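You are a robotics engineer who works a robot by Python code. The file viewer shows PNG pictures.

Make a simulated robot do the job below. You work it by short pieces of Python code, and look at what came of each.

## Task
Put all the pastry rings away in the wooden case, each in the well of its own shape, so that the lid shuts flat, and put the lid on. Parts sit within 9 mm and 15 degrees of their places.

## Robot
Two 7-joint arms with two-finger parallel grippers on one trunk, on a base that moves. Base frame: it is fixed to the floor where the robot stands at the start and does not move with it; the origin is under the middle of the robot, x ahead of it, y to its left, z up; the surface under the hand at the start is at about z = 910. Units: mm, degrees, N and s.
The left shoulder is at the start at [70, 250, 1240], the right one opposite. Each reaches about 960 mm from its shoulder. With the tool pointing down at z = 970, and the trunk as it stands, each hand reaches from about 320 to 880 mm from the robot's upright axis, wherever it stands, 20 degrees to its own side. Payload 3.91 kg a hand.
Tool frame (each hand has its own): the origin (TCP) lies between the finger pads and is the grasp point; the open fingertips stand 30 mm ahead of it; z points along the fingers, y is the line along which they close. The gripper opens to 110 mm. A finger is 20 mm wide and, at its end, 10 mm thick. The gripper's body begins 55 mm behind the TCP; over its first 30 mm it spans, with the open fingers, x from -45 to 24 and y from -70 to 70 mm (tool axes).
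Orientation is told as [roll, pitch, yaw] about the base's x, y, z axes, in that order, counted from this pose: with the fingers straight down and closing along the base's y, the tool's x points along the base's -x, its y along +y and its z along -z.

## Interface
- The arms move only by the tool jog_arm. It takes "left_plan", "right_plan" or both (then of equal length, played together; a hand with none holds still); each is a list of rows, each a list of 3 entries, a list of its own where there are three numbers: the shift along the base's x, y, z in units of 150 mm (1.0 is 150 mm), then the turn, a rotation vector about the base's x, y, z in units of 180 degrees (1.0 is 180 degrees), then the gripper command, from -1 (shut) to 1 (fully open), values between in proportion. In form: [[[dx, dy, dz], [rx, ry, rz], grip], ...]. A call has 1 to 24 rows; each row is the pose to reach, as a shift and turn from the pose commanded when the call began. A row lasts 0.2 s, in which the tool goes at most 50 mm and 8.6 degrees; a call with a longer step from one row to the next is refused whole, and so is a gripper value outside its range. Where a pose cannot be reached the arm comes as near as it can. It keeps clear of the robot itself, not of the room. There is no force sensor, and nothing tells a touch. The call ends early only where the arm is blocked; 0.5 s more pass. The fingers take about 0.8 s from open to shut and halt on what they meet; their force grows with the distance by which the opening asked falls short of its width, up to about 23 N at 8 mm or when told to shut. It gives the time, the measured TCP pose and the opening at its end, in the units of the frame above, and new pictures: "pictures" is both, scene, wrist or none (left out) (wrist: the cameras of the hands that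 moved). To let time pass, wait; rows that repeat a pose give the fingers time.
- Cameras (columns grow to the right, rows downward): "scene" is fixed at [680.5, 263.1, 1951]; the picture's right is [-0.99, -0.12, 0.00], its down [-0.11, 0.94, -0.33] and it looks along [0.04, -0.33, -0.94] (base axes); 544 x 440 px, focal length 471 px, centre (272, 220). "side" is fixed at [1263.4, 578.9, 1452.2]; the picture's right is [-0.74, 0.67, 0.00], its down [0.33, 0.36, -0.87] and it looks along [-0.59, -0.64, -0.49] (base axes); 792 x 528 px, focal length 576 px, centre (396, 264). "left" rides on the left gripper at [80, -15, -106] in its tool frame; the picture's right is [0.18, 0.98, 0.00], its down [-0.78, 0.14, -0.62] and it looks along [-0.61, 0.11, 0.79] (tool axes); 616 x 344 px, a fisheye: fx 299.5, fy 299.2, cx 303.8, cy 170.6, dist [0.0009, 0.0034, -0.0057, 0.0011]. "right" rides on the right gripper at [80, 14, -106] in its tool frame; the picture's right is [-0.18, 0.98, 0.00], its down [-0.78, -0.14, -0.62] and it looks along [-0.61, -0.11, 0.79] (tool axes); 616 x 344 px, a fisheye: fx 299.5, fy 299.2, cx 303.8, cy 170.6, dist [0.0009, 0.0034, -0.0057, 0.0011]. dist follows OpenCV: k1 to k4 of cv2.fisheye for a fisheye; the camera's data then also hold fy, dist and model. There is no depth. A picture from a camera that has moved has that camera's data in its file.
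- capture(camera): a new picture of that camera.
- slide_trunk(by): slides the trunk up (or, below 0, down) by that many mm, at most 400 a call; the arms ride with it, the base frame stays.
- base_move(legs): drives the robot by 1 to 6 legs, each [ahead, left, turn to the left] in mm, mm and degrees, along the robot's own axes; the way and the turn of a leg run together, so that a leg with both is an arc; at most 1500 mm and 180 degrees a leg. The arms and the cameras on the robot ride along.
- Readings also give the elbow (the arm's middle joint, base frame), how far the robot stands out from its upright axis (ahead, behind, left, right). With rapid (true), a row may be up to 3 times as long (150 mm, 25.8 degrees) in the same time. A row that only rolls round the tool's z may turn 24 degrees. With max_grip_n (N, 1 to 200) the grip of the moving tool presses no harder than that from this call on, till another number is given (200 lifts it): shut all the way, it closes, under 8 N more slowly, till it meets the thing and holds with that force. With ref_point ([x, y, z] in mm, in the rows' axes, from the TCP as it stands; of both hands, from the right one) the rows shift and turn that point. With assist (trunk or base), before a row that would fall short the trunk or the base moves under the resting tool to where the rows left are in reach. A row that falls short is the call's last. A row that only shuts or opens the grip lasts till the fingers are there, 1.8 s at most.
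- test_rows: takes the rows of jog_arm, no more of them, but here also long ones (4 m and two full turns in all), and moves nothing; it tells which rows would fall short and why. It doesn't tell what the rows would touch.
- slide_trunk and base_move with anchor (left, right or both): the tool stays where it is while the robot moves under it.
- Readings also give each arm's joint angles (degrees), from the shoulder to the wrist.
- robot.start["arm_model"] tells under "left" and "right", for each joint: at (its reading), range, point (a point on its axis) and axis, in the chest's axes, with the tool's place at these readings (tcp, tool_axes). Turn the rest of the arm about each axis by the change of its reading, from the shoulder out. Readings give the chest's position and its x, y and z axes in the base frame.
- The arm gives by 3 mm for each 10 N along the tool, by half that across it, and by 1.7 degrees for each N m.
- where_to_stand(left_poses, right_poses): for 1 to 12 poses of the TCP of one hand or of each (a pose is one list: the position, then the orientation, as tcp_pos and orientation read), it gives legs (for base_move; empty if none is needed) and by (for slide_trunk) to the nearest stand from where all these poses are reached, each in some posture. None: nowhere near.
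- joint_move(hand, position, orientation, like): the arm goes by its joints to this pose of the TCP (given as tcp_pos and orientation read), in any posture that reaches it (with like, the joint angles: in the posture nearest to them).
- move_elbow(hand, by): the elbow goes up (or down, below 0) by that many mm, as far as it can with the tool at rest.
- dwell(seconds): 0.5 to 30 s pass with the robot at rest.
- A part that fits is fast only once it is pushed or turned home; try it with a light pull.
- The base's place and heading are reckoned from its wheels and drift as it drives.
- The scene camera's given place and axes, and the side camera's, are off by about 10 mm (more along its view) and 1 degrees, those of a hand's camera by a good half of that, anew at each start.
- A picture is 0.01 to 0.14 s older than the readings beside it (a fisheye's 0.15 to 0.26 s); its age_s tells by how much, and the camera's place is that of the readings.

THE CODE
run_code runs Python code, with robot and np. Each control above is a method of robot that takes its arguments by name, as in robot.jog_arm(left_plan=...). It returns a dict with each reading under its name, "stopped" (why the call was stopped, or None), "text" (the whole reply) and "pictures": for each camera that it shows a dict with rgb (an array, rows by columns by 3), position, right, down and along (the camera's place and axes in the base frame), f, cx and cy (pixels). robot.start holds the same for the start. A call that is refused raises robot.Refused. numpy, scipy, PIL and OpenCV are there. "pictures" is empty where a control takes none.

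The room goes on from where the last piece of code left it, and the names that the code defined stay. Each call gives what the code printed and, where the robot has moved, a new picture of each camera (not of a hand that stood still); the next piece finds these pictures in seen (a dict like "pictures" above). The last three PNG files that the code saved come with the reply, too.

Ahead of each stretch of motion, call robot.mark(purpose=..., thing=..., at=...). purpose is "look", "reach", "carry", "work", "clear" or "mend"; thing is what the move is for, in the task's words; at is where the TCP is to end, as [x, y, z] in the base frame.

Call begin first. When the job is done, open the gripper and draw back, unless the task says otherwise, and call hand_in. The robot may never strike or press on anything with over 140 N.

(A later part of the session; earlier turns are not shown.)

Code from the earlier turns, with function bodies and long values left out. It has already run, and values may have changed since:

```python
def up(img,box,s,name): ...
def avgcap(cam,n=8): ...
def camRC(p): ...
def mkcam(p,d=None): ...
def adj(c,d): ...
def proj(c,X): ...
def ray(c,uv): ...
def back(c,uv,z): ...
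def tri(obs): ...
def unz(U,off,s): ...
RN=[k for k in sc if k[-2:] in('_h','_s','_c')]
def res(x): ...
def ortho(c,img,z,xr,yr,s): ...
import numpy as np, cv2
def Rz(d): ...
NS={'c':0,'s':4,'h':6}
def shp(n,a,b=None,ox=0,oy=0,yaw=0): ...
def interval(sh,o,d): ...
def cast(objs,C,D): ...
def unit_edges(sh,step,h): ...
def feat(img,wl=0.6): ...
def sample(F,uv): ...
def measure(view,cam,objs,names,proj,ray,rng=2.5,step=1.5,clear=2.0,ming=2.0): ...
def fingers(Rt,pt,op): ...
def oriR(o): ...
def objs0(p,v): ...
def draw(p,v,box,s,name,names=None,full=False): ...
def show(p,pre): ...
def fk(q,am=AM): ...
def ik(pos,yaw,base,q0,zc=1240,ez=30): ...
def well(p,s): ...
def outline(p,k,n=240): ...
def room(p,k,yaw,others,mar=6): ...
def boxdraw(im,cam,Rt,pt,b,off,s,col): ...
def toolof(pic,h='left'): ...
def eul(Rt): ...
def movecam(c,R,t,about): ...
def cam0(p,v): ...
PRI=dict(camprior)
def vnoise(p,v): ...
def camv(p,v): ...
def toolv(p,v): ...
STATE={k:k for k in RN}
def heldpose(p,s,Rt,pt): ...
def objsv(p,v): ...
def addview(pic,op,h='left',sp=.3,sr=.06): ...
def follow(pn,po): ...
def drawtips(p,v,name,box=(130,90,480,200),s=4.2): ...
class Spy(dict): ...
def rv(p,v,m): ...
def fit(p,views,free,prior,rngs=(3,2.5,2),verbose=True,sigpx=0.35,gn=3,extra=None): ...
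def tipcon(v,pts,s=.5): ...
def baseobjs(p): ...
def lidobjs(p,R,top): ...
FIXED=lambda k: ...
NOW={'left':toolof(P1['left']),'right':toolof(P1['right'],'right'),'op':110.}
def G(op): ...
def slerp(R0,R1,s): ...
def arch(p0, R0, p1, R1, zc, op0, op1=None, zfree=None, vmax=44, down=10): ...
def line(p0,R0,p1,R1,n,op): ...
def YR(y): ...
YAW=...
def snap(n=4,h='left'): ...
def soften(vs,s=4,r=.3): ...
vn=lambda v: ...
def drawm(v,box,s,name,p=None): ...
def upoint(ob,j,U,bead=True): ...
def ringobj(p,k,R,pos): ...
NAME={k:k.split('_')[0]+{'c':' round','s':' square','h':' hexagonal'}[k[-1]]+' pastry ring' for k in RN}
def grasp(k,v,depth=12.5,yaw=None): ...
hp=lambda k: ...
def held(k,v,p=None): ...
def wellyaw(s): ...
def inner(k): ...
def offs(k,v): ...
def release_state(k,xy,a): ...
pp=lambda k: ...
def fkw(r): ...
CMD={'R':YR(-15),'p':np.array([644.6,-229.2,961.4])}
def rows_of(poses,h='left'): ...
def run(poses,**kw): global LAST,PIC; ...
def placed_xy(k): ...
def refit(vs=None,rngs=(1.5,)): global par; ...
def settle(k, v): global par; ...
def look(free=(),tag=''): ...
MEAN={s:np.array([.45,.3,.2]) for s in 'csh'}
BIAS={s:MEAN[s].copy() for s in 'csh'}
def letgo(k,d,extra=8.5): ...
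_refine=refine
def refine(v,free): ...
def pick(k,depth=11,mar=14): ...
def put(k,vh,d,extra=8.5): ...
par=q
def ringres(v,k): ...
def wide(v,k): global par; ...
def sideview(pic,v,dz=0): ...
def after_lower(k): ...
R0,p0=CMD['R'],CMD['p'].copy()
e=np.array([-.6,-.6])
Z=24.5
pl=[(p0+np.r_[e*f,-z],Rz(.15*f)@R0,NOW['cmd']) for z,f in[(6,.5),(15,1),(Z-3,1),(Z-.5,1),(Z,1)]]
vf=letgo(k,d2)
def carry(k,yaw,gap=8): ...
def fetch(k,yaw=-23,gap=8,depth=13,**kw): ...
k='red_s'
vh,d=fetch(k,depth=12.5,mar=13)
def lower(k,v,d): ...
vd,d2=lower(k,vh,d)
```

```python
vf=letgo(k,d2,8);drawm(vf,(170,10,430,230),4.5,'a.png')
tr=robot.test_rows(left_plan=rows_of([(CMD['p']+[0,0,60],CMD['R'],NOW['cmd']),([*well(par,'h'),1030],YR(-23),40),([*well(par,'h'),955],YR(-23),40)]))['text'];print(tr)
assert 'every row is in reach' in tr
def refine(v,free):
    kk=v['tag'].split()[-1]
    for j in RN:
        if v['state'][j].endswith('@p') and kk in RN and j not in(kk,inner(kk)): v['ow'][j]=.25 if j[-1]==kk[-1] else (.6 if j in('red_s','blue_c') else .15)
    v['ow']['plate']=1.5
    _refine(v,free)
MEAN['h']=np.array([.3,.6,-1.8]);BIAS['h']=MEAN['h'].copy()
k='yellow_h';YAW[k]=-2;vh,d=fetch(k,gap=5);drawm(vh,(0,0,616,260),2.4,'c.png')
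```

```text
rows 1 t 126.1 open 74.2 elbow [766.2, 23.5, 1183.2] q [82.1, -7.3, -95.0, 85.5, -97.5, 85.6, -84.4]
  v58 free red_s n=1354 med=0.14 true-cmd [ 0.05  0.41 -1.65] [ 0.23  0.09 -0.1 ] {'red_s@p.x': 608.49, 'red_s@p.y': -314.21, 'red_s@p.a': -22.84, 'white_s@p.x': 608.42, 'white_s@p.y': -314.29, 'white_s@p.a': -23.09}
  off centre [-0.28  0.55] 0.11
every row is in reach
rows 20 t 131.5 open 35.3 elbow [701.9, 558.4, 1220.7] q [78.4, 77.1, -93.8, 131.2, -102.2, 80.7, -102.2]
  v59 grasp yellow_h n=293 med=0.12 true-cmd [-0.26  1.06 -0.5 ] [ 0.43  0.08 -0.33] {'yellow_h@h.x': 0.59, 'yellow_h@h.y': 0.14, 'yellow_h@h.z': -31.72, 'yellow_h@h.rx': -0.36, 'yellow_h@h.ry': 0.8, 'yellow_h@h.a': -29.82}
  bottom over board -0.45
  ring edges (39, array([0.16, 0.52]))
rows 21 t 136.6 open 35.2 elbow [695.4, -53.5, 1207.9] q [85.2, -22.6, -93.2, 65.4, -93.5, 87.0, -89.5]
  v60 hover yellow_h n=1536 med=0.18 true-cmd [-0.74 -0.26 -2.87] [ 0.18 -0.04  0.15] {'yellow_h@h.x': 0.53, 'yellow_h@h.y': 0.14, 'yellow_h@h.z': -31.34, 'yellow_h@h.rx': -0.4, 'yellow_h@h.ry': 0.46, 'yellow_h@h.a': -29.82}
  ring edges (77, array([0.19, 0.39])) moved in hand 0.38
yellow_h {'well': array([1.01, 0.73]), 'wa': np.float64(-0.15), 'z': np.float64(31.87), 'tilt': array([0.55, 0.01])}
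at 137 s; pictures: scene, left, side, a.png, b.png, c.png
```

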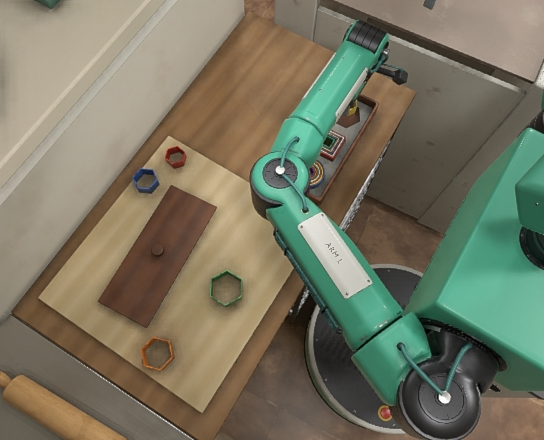

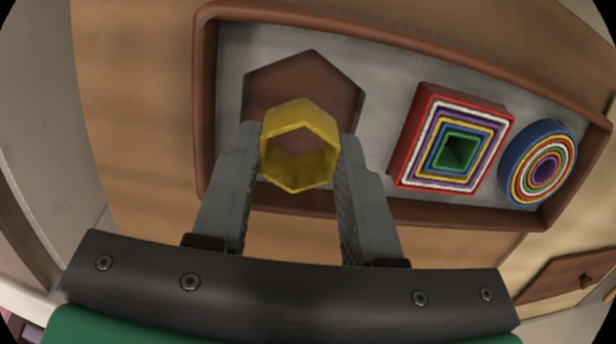

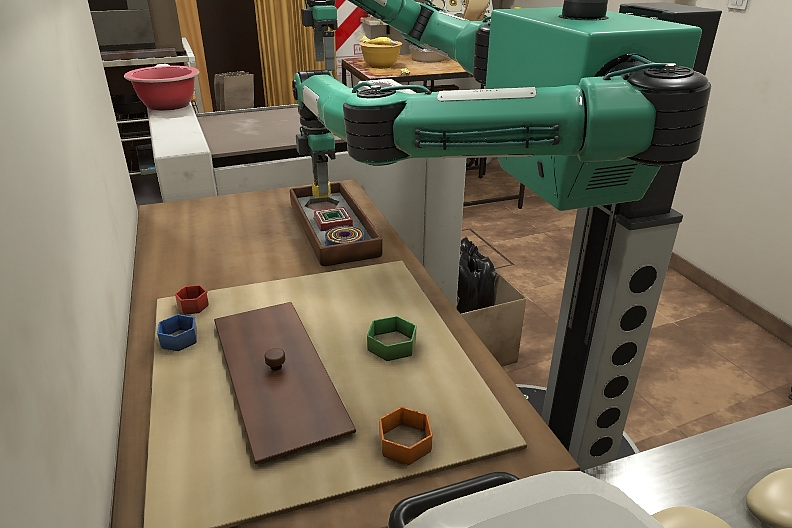

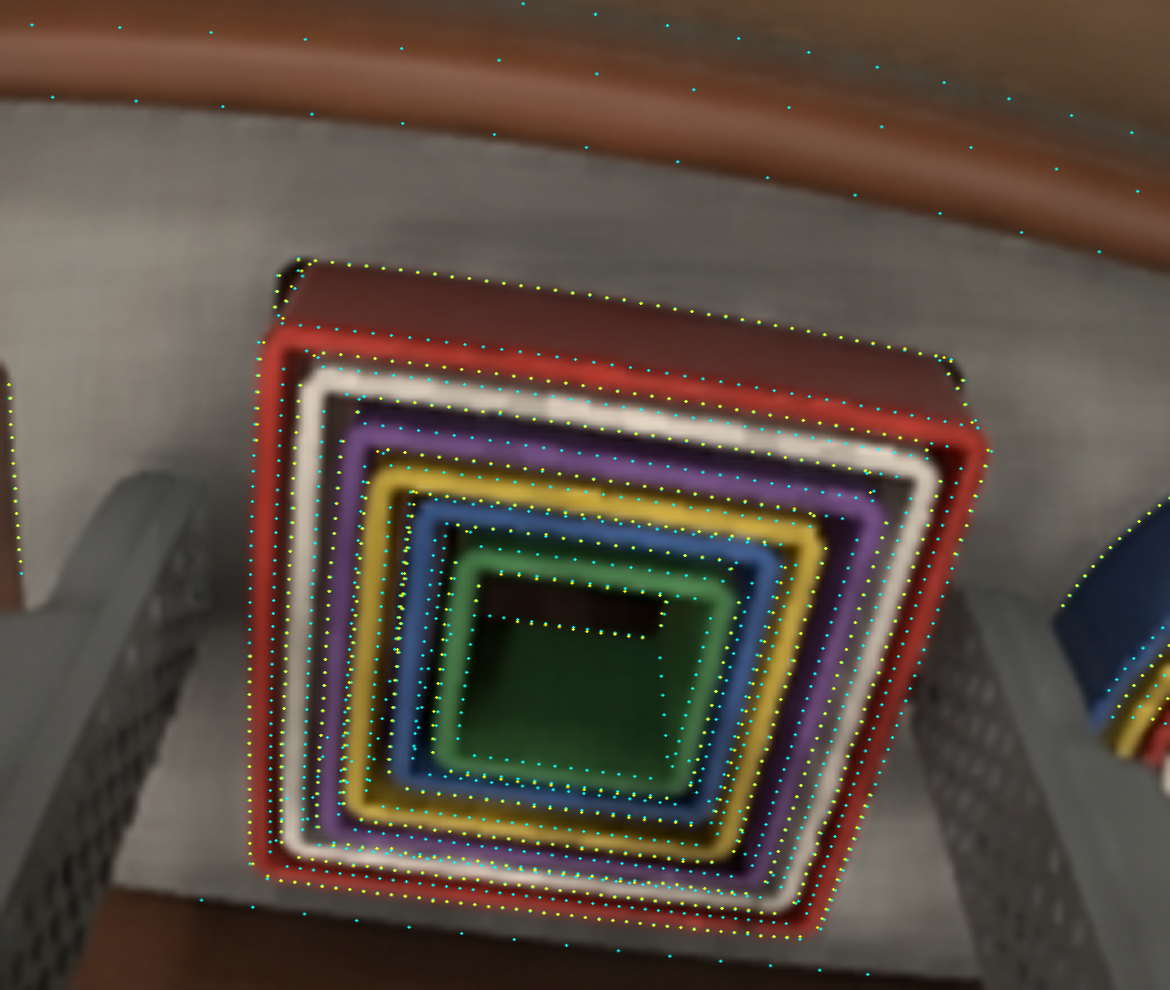

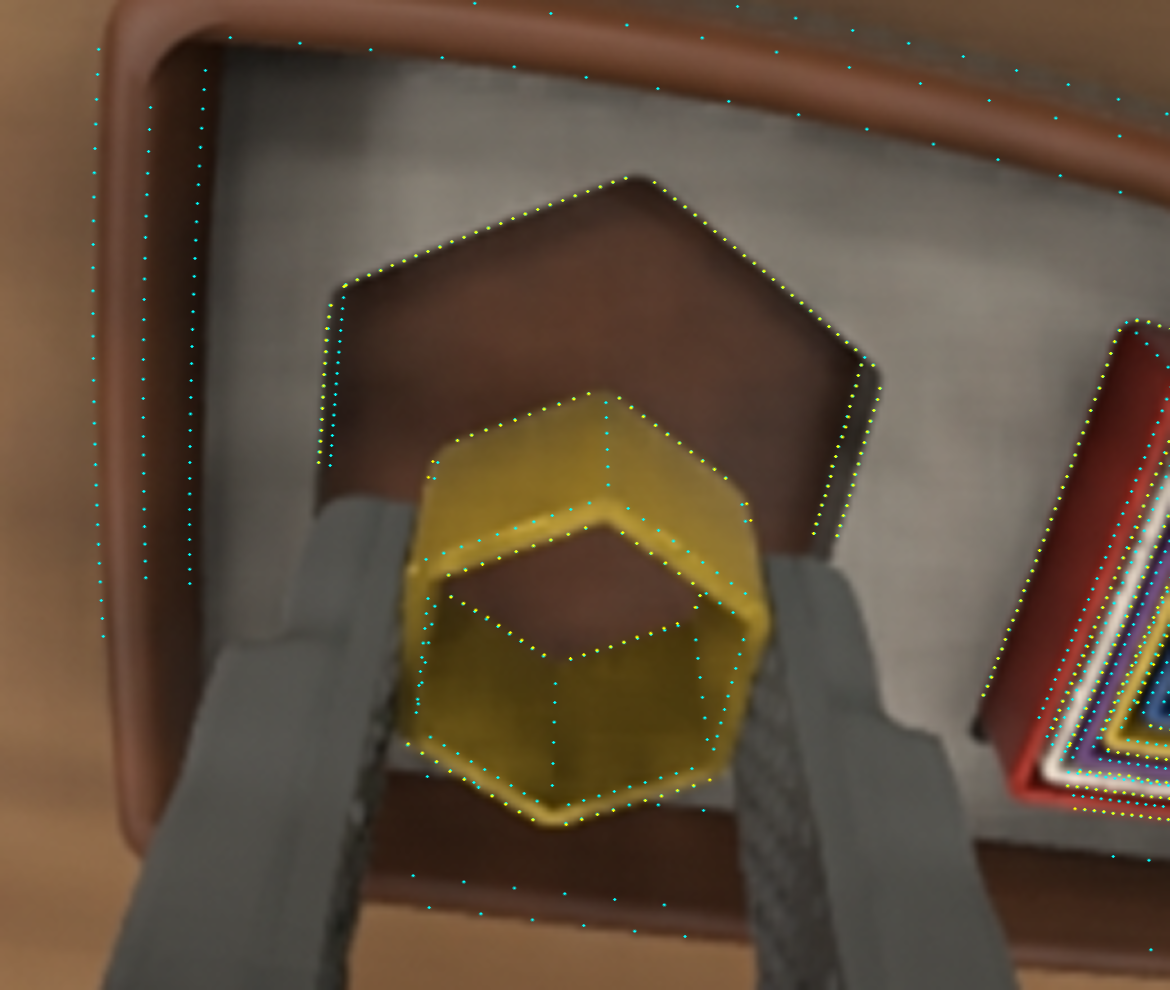

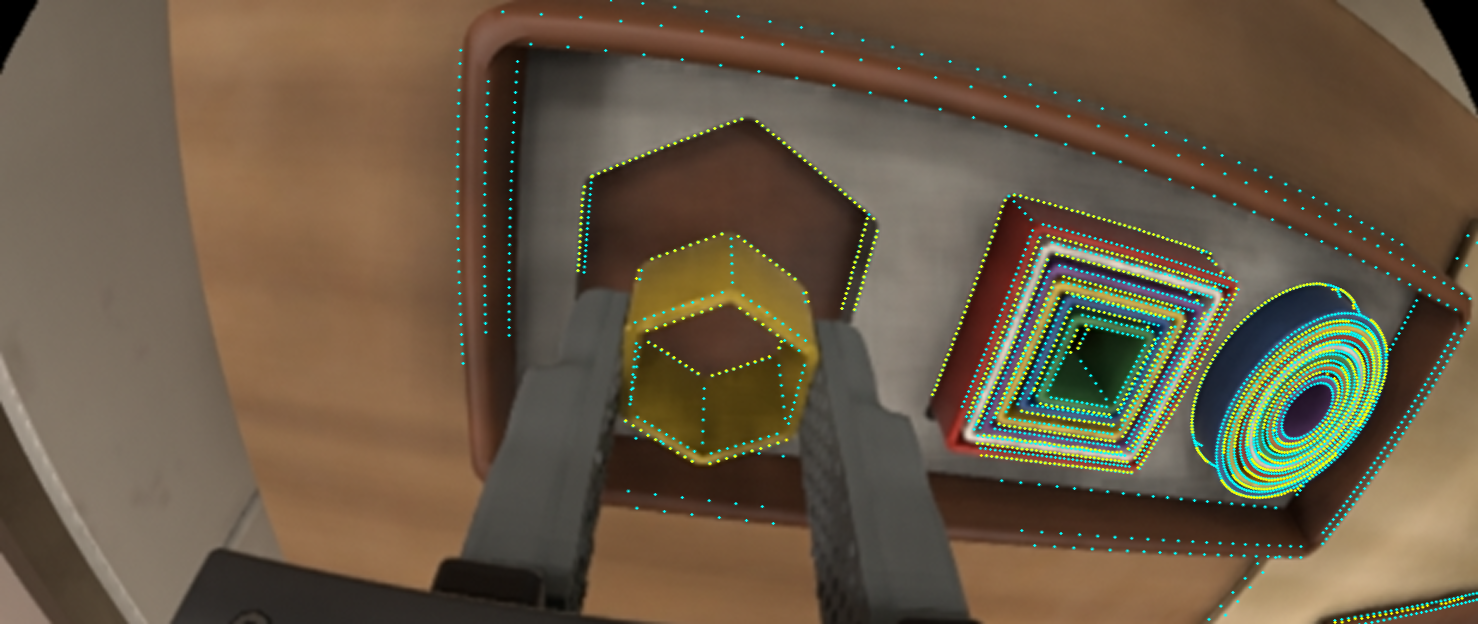

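```python
MEAN['h']=np.array([-.1,.3,-2.2]);BIAS['h']=MEAN['h'].copy()
put(k,vh,d)
k='red_h';YAW[k]=-33;print(robot.test_rows(left_plan=rows_of([(CMD['p']+[0,0,60],CMD['R'],NOW['cmd']),([par[k+'.x'],par[k+'.y'],1020],YR(-33),56),([par[k+'.x'],par[k+'.y'],960],YR(-33),56)]))['text'],room(par,k,-33,[j for j in RN if STATE[j]==j],7))
```

```text
rows 6 t 138.1 open 35.2 elbow [696.0, -55.2, 1189.2] q [82.7, -22.5, -95.7, 64.6, -94.9, 84.6, -90.6]
  v61 down yellow_h n=1464 med=0.15 true-cmd [ 1.13  1.47 -0.25] [ 0.14 -0.01 -0.21] {'yellow_h@h.x': 0.78, 'yellow_h@h.y': 0.05, 'yellow_h@h.z': -31.67, 'yellow_h@h.rx': -0.34, 'yellow_h@h.ry': 1.17, 'yellow_h@h.a': -29.77}
yellow_h {'well': array([-1.37, -1.24]), 'wa': np.float64(0.32), 'z': np.float64(1.7), 'tilt': array([ 1.2 , -0.29])}
  slip 0.71 ring edges (79, array([0.15, 0.43]))
rows 1 t 138.7 open 42.2 elbow [696.0, -55.2, 1189.2] q [82.7, -22.4, -95.7, 64.7, -94.9, 84.7, -90.6]
  v62 free yellow_h n=1451 med=0.16 true-cmd [ 1.23  1.53 -2.43] [ 0.21 -0.   -0.24] {'yellow_h@p.x': 571.27, 'yellow_h@p.y': -405.12, 'yellow_h@p.a': -53.19}
  off centre [1.32 1.48] -0.28
every row is in reach 22.72649968560837
at 139 s; pictures: scene, left, side, a.png
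```

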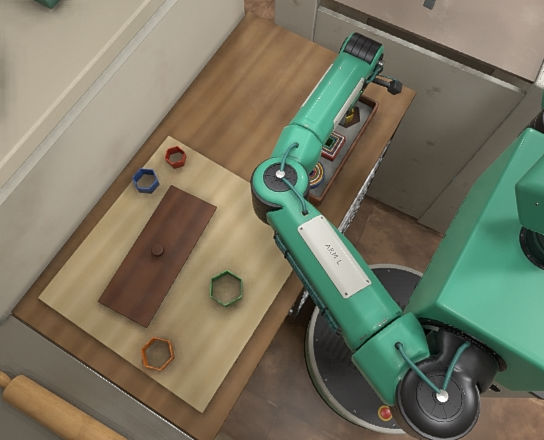

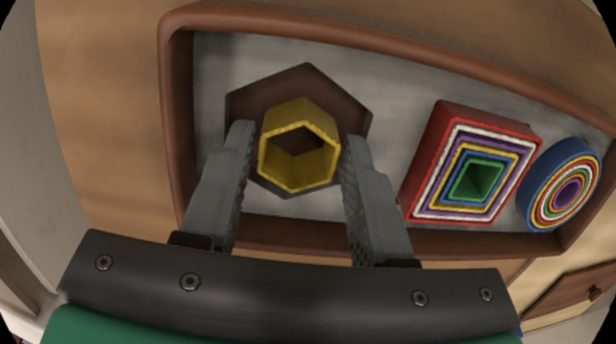

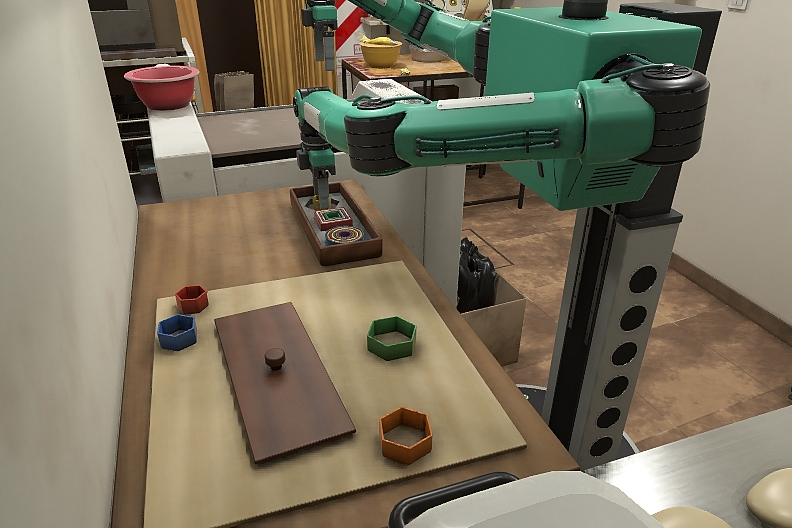

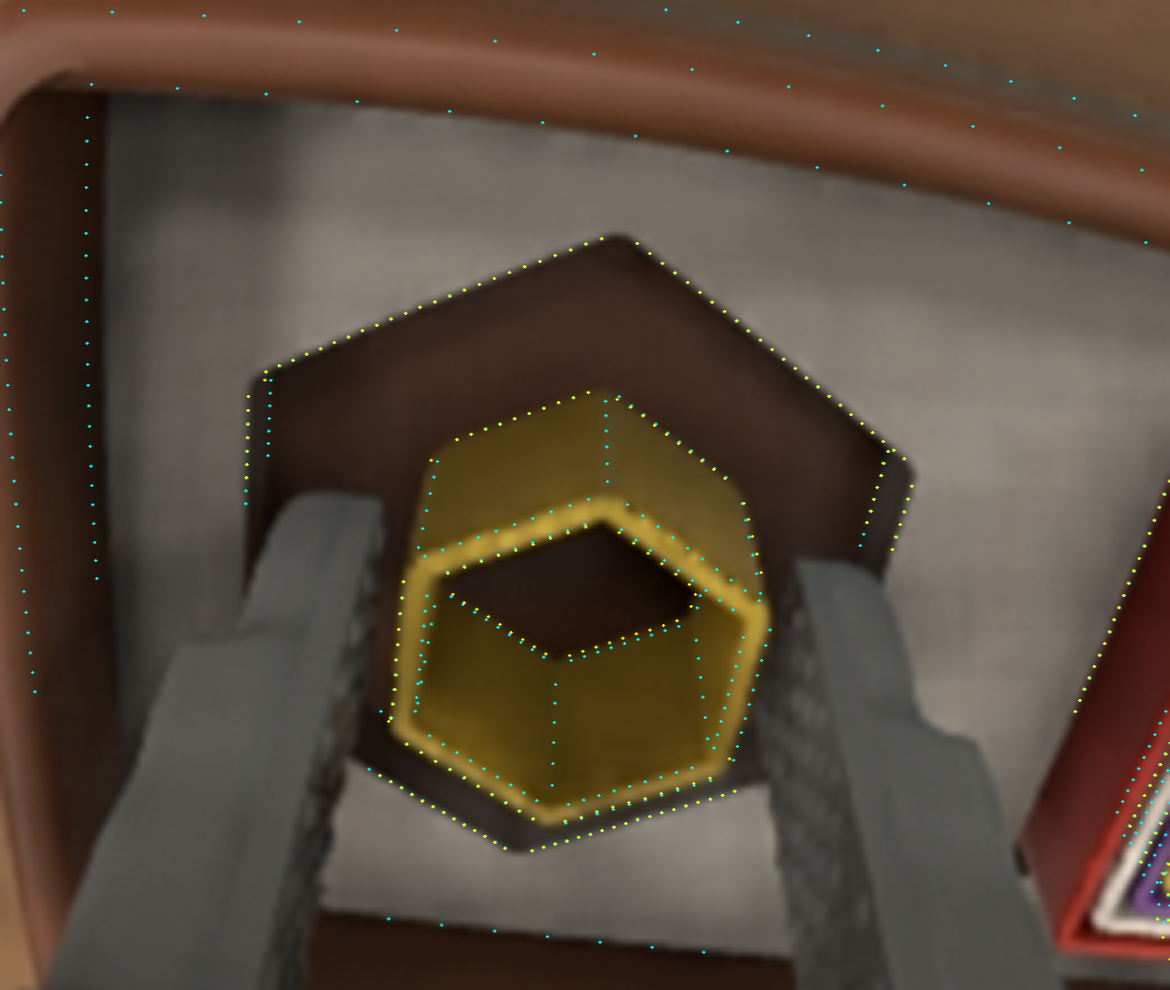

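```python
MEAN['h']=np.array([.6,.9,-2.3]);BIAS['h']=np.array([.2,.5,-2.4])
vh,d=fetch(k,gap=7)
```

```text
rows 17 t 143.1 open 43.2 elbow [814.1, 112.7, 1196.9] q [84.3, 7.5, -93.1, 51.5, -92.3, 83.6, -143.7]
  v63 grasp red_h n=297 med=0.13 true-cmd [ 1.04  1.78 -0.85] [ 0.31 -0.16 -0.09] {'red_h@h.x': 0.33, 'red_h@h.y': 0.08, 'red_h@h.z': -30.89, 'red_h@h.rx': -0.34, 'red_h@h.ry': -0.41, 'red_h@h.a': 30.6}
  bottom over board 0.02
  ring edges (107, array([0.09, 0.29]))
rows 16 t 146.5 open 43.2 elbow [694.0, -52.6, 1206.4] q [85.3, -21.9, -93.1, 66.1, -93.5, 87.1, -90.4]
  v64 hover red_h n=1649 med=0.19 true-cmd [0.72 2.07 1.92] [ 0.26 -0.21 -0.23] {'red_h@h.x': 0.1, 'red_h@h.y': 0.09, 'red_h@h.z': -30.3, 'red_h@h.rx': -0.27, 'red_h@h.ry': -0.23, 'red_h@h.a': 30.51}
  ring edges (109, array([0.16, 0.43])) moved in hand 0.59
red_h {'well': array([-1.95, -3.34]), 'wa': np.float64(0.57), 'z': np.float64(39.13), 'tilt': array([-0.37,  0.08]), 'inn': array([-0.62, -1.86]), 'ia': np.float64(0.29)}
at 146 s; pictures: scene, left, side, b.png
```

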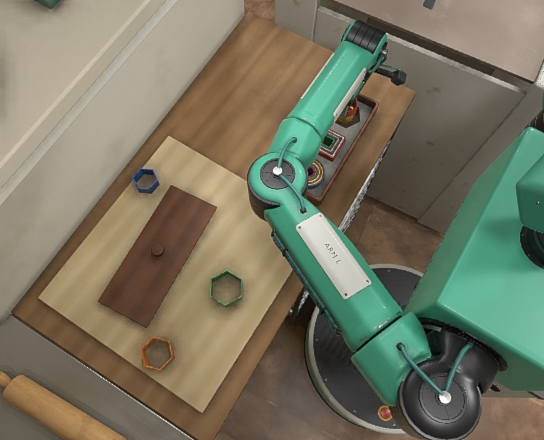

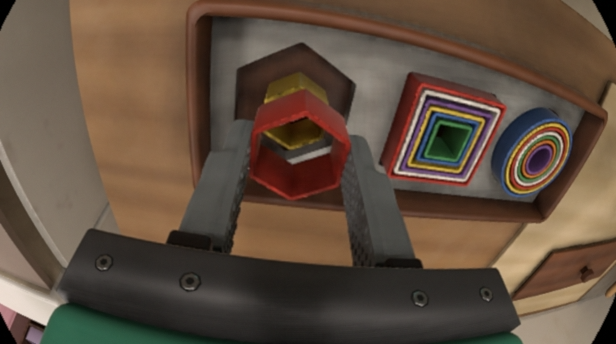

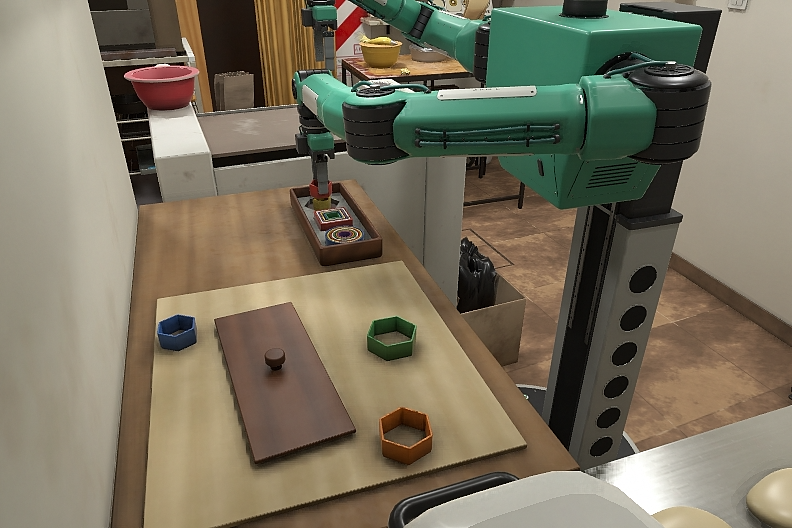

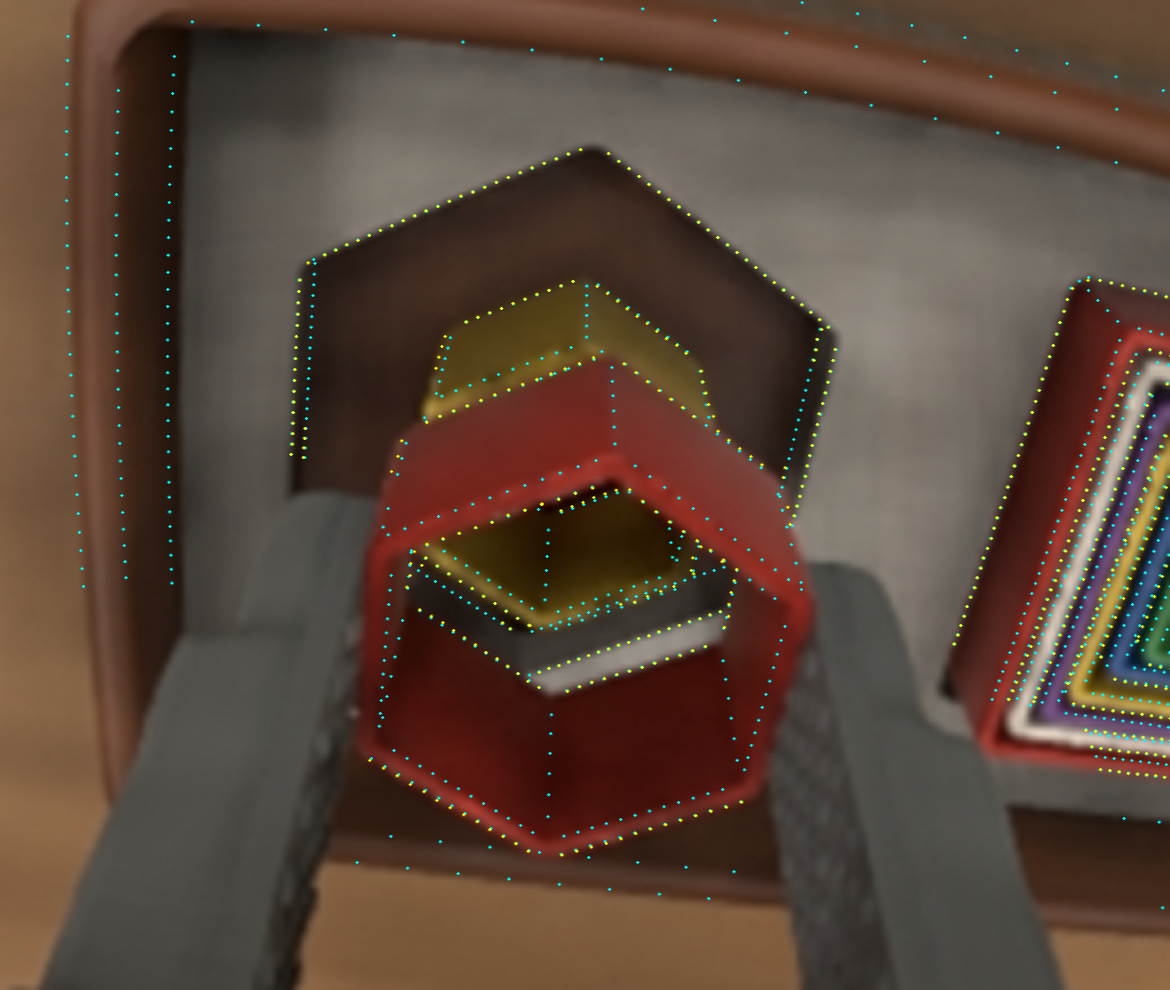

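```python
def closer(k,v,d,gap=2.5):
    R0,p0=CMD['R'],CMD['p'].copy();dev=(toolv(par,v)[1]-p0)-MEAN[k[-1]]
    e=d['inn']+.5*dev[:2];dz=max(0,d['z']-par['h']-dev[2]-gap);tgt=p0+np.r_[e,-dz];R1=Rz(d['ia'])@R0
    robot.mark(purpose='carry',thing=NAME[k],at=(tgt-[0,0,par['h']+gap]).round().tolist())
    run([(tgt,R1,NOW['cmd'])]*3);v=look(hp(k),'hover '+k);d=settle(k,v);drawm(v,(170,10,430,230),4.5,'b.png');return v,d
vh,d=closer(k,vh,d)
```

```text
rows 3 t 147.2 open 43.2 elbow [694.4, -54.2, 1208.7] q [84.8, -22.3, -93.5, 65.5, -93.7, 86.8, -90.1]
  v65 hover red_h n=1598 med=0.18 true-cmd [ 0.88  0.84 -1.43] [ 0.26 -0.11 -0.03] {'red_h@h.x': 0.16, 'red_h@h.y': 0.05, 'red_h@h.z': -30.39, 'red_h@h.rx': -0.34, 'red_h@h.ry': -0.05, 'red_h@h.a': 30.41}
red_h {'well': array([-1.42, -0.78]), 'wa': np.float64(0.11), 'z': np.float64(30.86), 'tilt': array([-0.08,  0.08]), 'inn': array([-0.1,  0.7]), 'ia': np.float64(-0.17)}
at 147 s; pictures: scene, left, side, b.png
```

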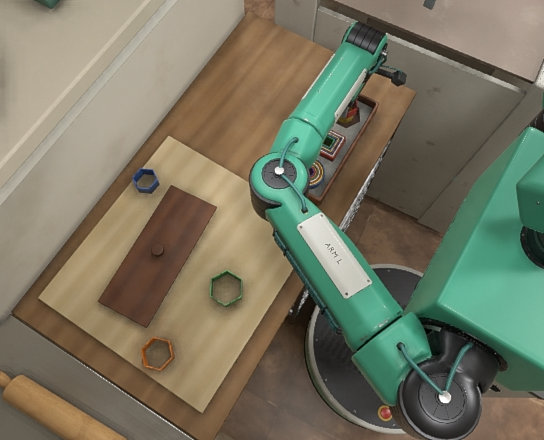

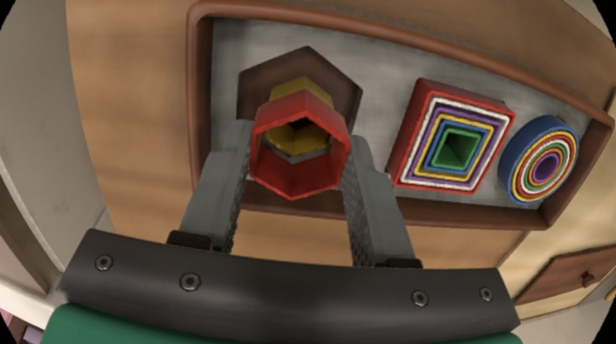

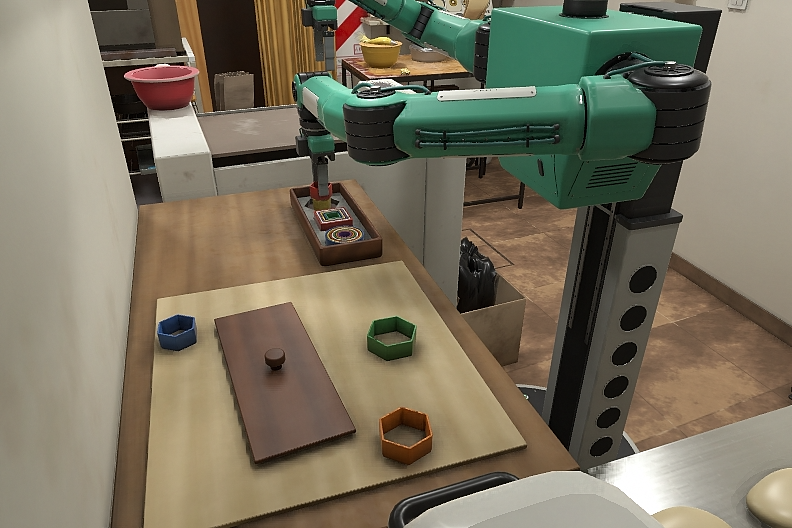

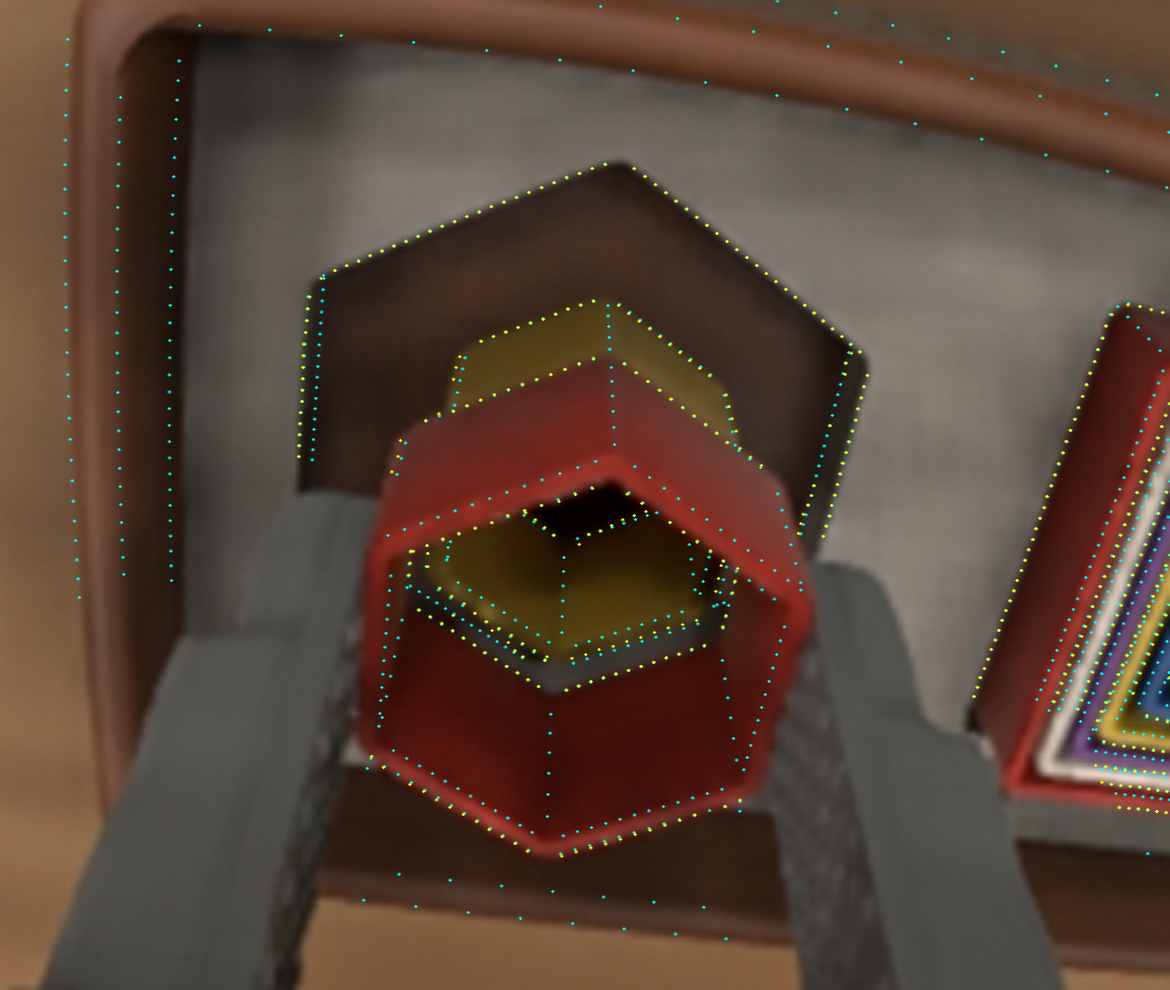

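```python
MEAN['h']=np.array([.8,1.,-2.]);BIAS['h']=np.array([.6,.9,-2.])
put(k,vh,d)
import inspect
def carry(k,yaw,gap=8):
    s=k[-1];hs=k+'@h';n=NS[s];inn=inner(k)
    if n:
        y=wellyaw(s)
        if inn: y+=.6*((par[STATE[inn]+'.a']-y+180/n)%(360/n)-180/n)
        yaw+=(y-par[hs+'.a']-yaw+180/n)%(360/n)-180/n
    R1=YR(yaw);R,c=heldpose(par,hs,R1,np.zeros(3));bot=c-R[:,2]*par['h']/2
    aim=placed_xy(inn) if inn else well(par,s)
    tgt=np.r_[aim,par['case.zf']+par['h']+gap]-bot-BIAS[s]
    pl=arch(CMD['p'],CMD['R'],tgt,R1,1028,NOW['cmd'],zfree=CMD['p'][2]+42,down=12)
    robot.mark(purpose='carry',thing=NAME[k],at=(tgt-[0,0,par['h']+gap]).round().tolist())
    run(pl+pl[-1:]*2);b={n:par[n] for n in hp(k)};v=look(hp(k),'hover '+k);v['held0']=b;return v
k='blue_h';YAW[k]=2;vh,d=fetch(k,gap=7)
```

```text
rows 6 t 148.7 open 43.2 elbow [690.2, -54.6, 1190.3] q [82.4, -22.8, -95.8, 64.4, -95.1, 84.6, -90.5]
  v66 down red_h n=1502 med=0.17 true-cmd [ 1.58  0.74 -0.84] [ 0.16 -0.05 -0.17] {'red_h@h.x': 0.19, 'red_h@h.y': -0.05, 'red_h@h.z': -30.53, 'red_h@h.rx': -0.19, 'red_h@h.ry': -0.02, 'red_h@h.a': 30.55, 'yellow_h@p.x': 571.17, 'yellow_h@p.y': -405.57, 'yellow_h@p.a': -53.02}
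red_h {'well': array([-0.61,  0.33]), 'wa': np.float64(-0.04), 'z': np.float64(0.9), 'tilt': array([-0.01,  0.03]), 'inn': array([0.6 , 1.36]), 'ia': np.float64(-0.14)}
  slip 0.17 ring edges (85, array([0.18, 0.54]))
rows 1 t 149.3 open 50.3 elbow [689.7, -54.4, 1190.1] q [82.4, -22.8, -95.8, 64.3, -95.0, 84.6, -90.6]
  v67 free red_h n=1498 med=0.18 true-cmd [ 1.09  0.7  -1.26] [ 0.23 -0.17 -0.17] {'red_h@p.x': 569.75, 'red_h@p.y': -406.56, 'red_h@p.a': 7.33, 'yellow_h@p.x': 570.86, 'yellow_h@p.y': -405.57, 'yellow_h@p.a': -53.0}
  off centre [-0.21  0.03] 0.24
rows 19 t 153.7 open 51.4 elbow [828.8, 161.8, 1196.8] q [83.9, 14.9, -92.4, 51.6, -92.5, 82.9, -116.1]
  v68 grasp blue_h n=220 med=0.09 true-cmd [-0.46  1.17 -1.28] [ 0.28 -0.25 -0.12] {'blue_h@h.x': -0.84, 'blue_h@h.y': 0.06, 'blue_h@h.z': -28.75, 'blue_h@h.rx': -0.43, 'blue_h@h.ry': -0.05, 'blue_h@h.a': 30.38}
  bottom over board 1.72
  ring edges (143, array([0.11, 0.3 ]))
rows 19 t 157.6 open 51.3 elbow [696.2, -52.6, 1209.5] q [85.4, -22.4, -93.9, 65.6, -93.1, 86.1, -89.5]
  v69 hover blue_h n=1682 med=0.19 true-cmd [-0.48  0.87 -1.86] [-0.17 -0.1   0.24] {'blue_h@h.x': -1.26, 'blue_h@h.y': 0.08, 'blue_h@h.z': -30.31, 'blue_h@h.rx': -0.14, 'blue_h@h.ry': -0.2, 'blue_h@h.a': 30.25}
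  ring edges (136, array([0.15, 0.63])) moved in hand 1.56
0 119 [np.float64(-1.29), np.float64(0.07), np.float64(-30.27), np.float64(0.03), np.float64(-0.18), np.float64(30.26)]
-3 119 [np.float64(-1.29), np.float64(0.06), np.float64(-30.26), np.float64(0.03), np.float64(-0.18), np.float64(30.25)]
-6 118 [np.float64(-1.29), np.float64(0.07), np.float64(-30.26), np.float64(0.03), np.float64(-0.18), np.float64(30.26)]
-9 77 [np.float64(0.42), np.float64(0.17), np.float64(-35.01), np.float64(-1.05), np.float64(0.83), np.float64(29.89)]
v69 n=1677 med=0.18
true-cmd [-0.54  0.89 -1.95] [-0.16 -0.18  0.24] {'blue_h@h.x': np.float64(-1.29), 'blue_h@h.y': np.float64(0.06), 'blue_h@h.z': np.float64(-30.25), 'blue_h@h.rx': np.float64(0.04), 'blue_h@h.ry': np.float64(-0.18), 'blue_h@h.a': np.float64(30.29)} (137, array([0.15, 0.71]))
blue_h {'well': array([ 1.55, -0.15]), 'wa': np.float64(-0.29), 'z': np.float64(33.07), 'tilt': array([-0.35,  0.2 ]), 'inn': array([ 1.28, -0.03]), 'ia': np.float64(0.11)}
at 158 s; pictures: scene, left, side, a.png, b.png
```

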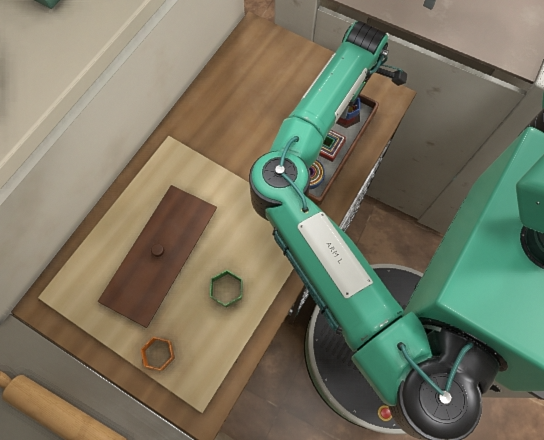

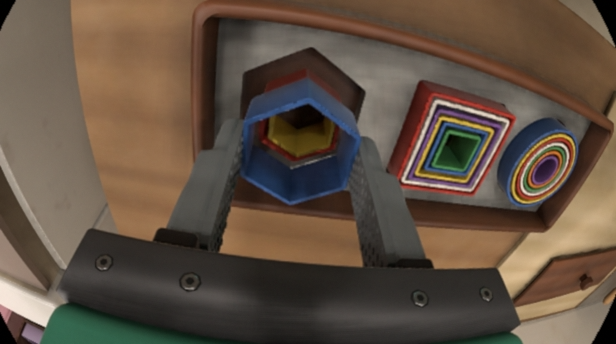

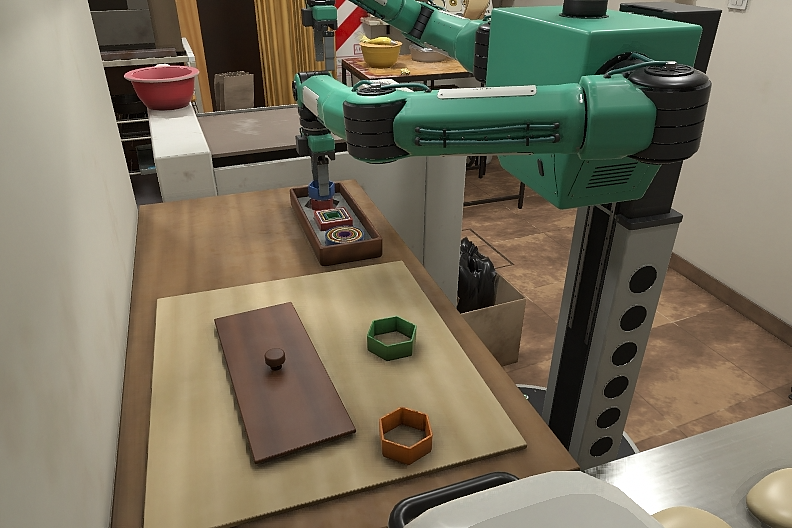

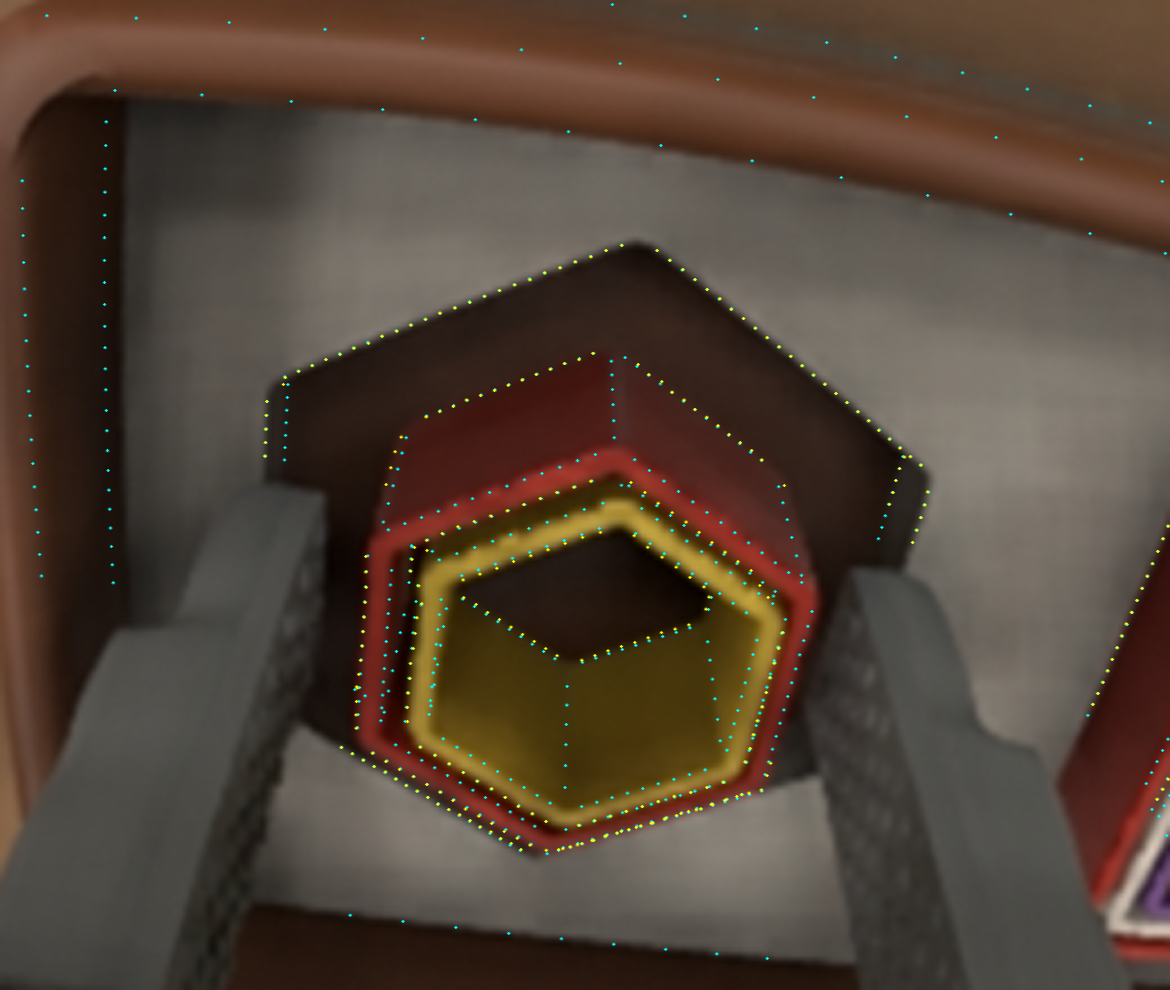

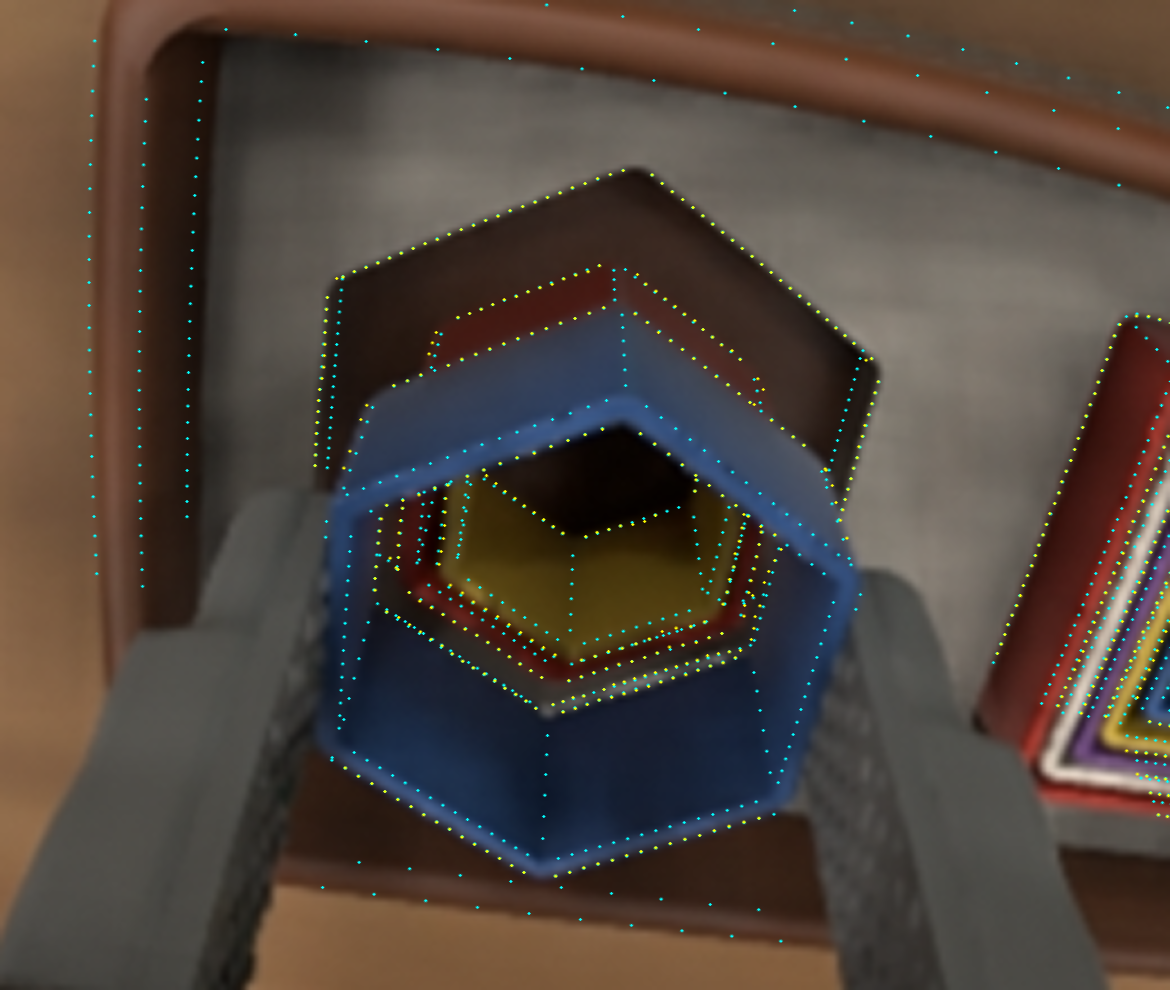

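```python
MEAN['h']=np.array([1.15,1.,-1.9]);BIAS['h']=np.array([.4,.8,-2.])
put(k,vh,d)
k='orange_h';YAW[k]=-5;vh,d=fetch(k,gap=6,depth=12.5)
```

```text
rows 6 t 158.9 open 51.3 elbow [691.6, -56.2, 1193.8] q [82.9, -22.6, -96.3, 64.4, -94.3, 83.9, -90.7]
  v70 down blue_h n=1560 med=0.15 true-cmd [0.52 2.16 1.94] [0.17 0.15 0.02] {'blue_h@h.x': -0.95, 'blue_h@h.y': 0.03, 'blue_h@h.z': -31.05, 'blue_h@h.rx': -0.13, 'blue_h@h.ry': 0.26, 'blue_h@h.a': 30.31, 'red_h@p.x': 569.63, 'red_h@p.y': -406.32, 'red_h@p.a': 7.04}
blue_h {'well': array([ 0.39, -1.39]), 'wa': np.float64(0.2), 'z': np.float64(3.26), 'tilt': array([ 0.53, -0.29]), 'inn': array([ 0.07, -1.12]), 'ia': np.float64(0.15)}
  slip 0.8 ring edges (94, array([0.14, 0.49]))
rows 2 t 159.6 open 58.2 elbow [691.0, -55.6, 1191.8] q [82.8, -22.8, -96.6, 64.2, -94.5, 83.9, -90.6]
  v71 free blue_h n=1522 med=0.16 true-cmd [ 0.94  1.66 -1.84] [ 0.32 -0.24  0.02] {'blue_h@p.x': 570.17, 'blue_h@p.y': -405.62, 'blue_h@p.a': 6.62, 'red_h@p.x': 569.66, 'red_h@p.y': -406.31, 'red_h@p.a': 7.07}
  off centre [0.21 0.98] -0.46
rows 24 t 164.9 open 59.2 elbow [722.0, 541.4, 1221.3] q [81.1, 73.8, -93.5, 110.4, -96.8, 79.5, -123.0]
  v72 grasp orange_h n=202 med=0.12 true-cmd [ 0.01  0.95 -0.42] [ 0.09 -0.18 -0.11] {'orange_h@h.x': 1.99, 'orange_h@h.y': 0.22, 'orange_h@h.z': -31.19, 'orange_h@h.rx': -0.28, 'orange_h@h.ry': -0.0, 'orange_h@h.a': 30.2}
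  bottom over board 0.66
  ring edges (171, array([0.12, 0.37]))
rows 23 t 169.6 open 59.2 elbow [695.2, -53.8, 1211.2] q [85.0, -22.2, -93.6, 66.0, -93.6, 86.6, -89.5]
  v73 hover orange_h n=1762 med=0.19 true-cmd [ 0.69  0.8  -2.08] [ 0.06 -0.19  0.25] {'orange_h@h.x': 1.75, 'orange_h@h.y': 0.16, 'orange_h@h.z': -30.54, 'orange_h@h.rx': -0.26, 'orange_h@h.ry': 0.15, 'orange_h@h.a': 30.1}
  ring edges (162, array([0.12, 0.46])) moved in hand 0.65
orange_h {'well': array([-0.76, -1.01]), 'wa': np.float64(0.14), 'z': np.float64(33.45), 'tilt': array([-0.16,  0.21]), 'inn': array([-0.55, -0.04]), 'ia': np.float64(-0.32)}
at 170 s; pictures: scene, left, side, a.png, b.png
```

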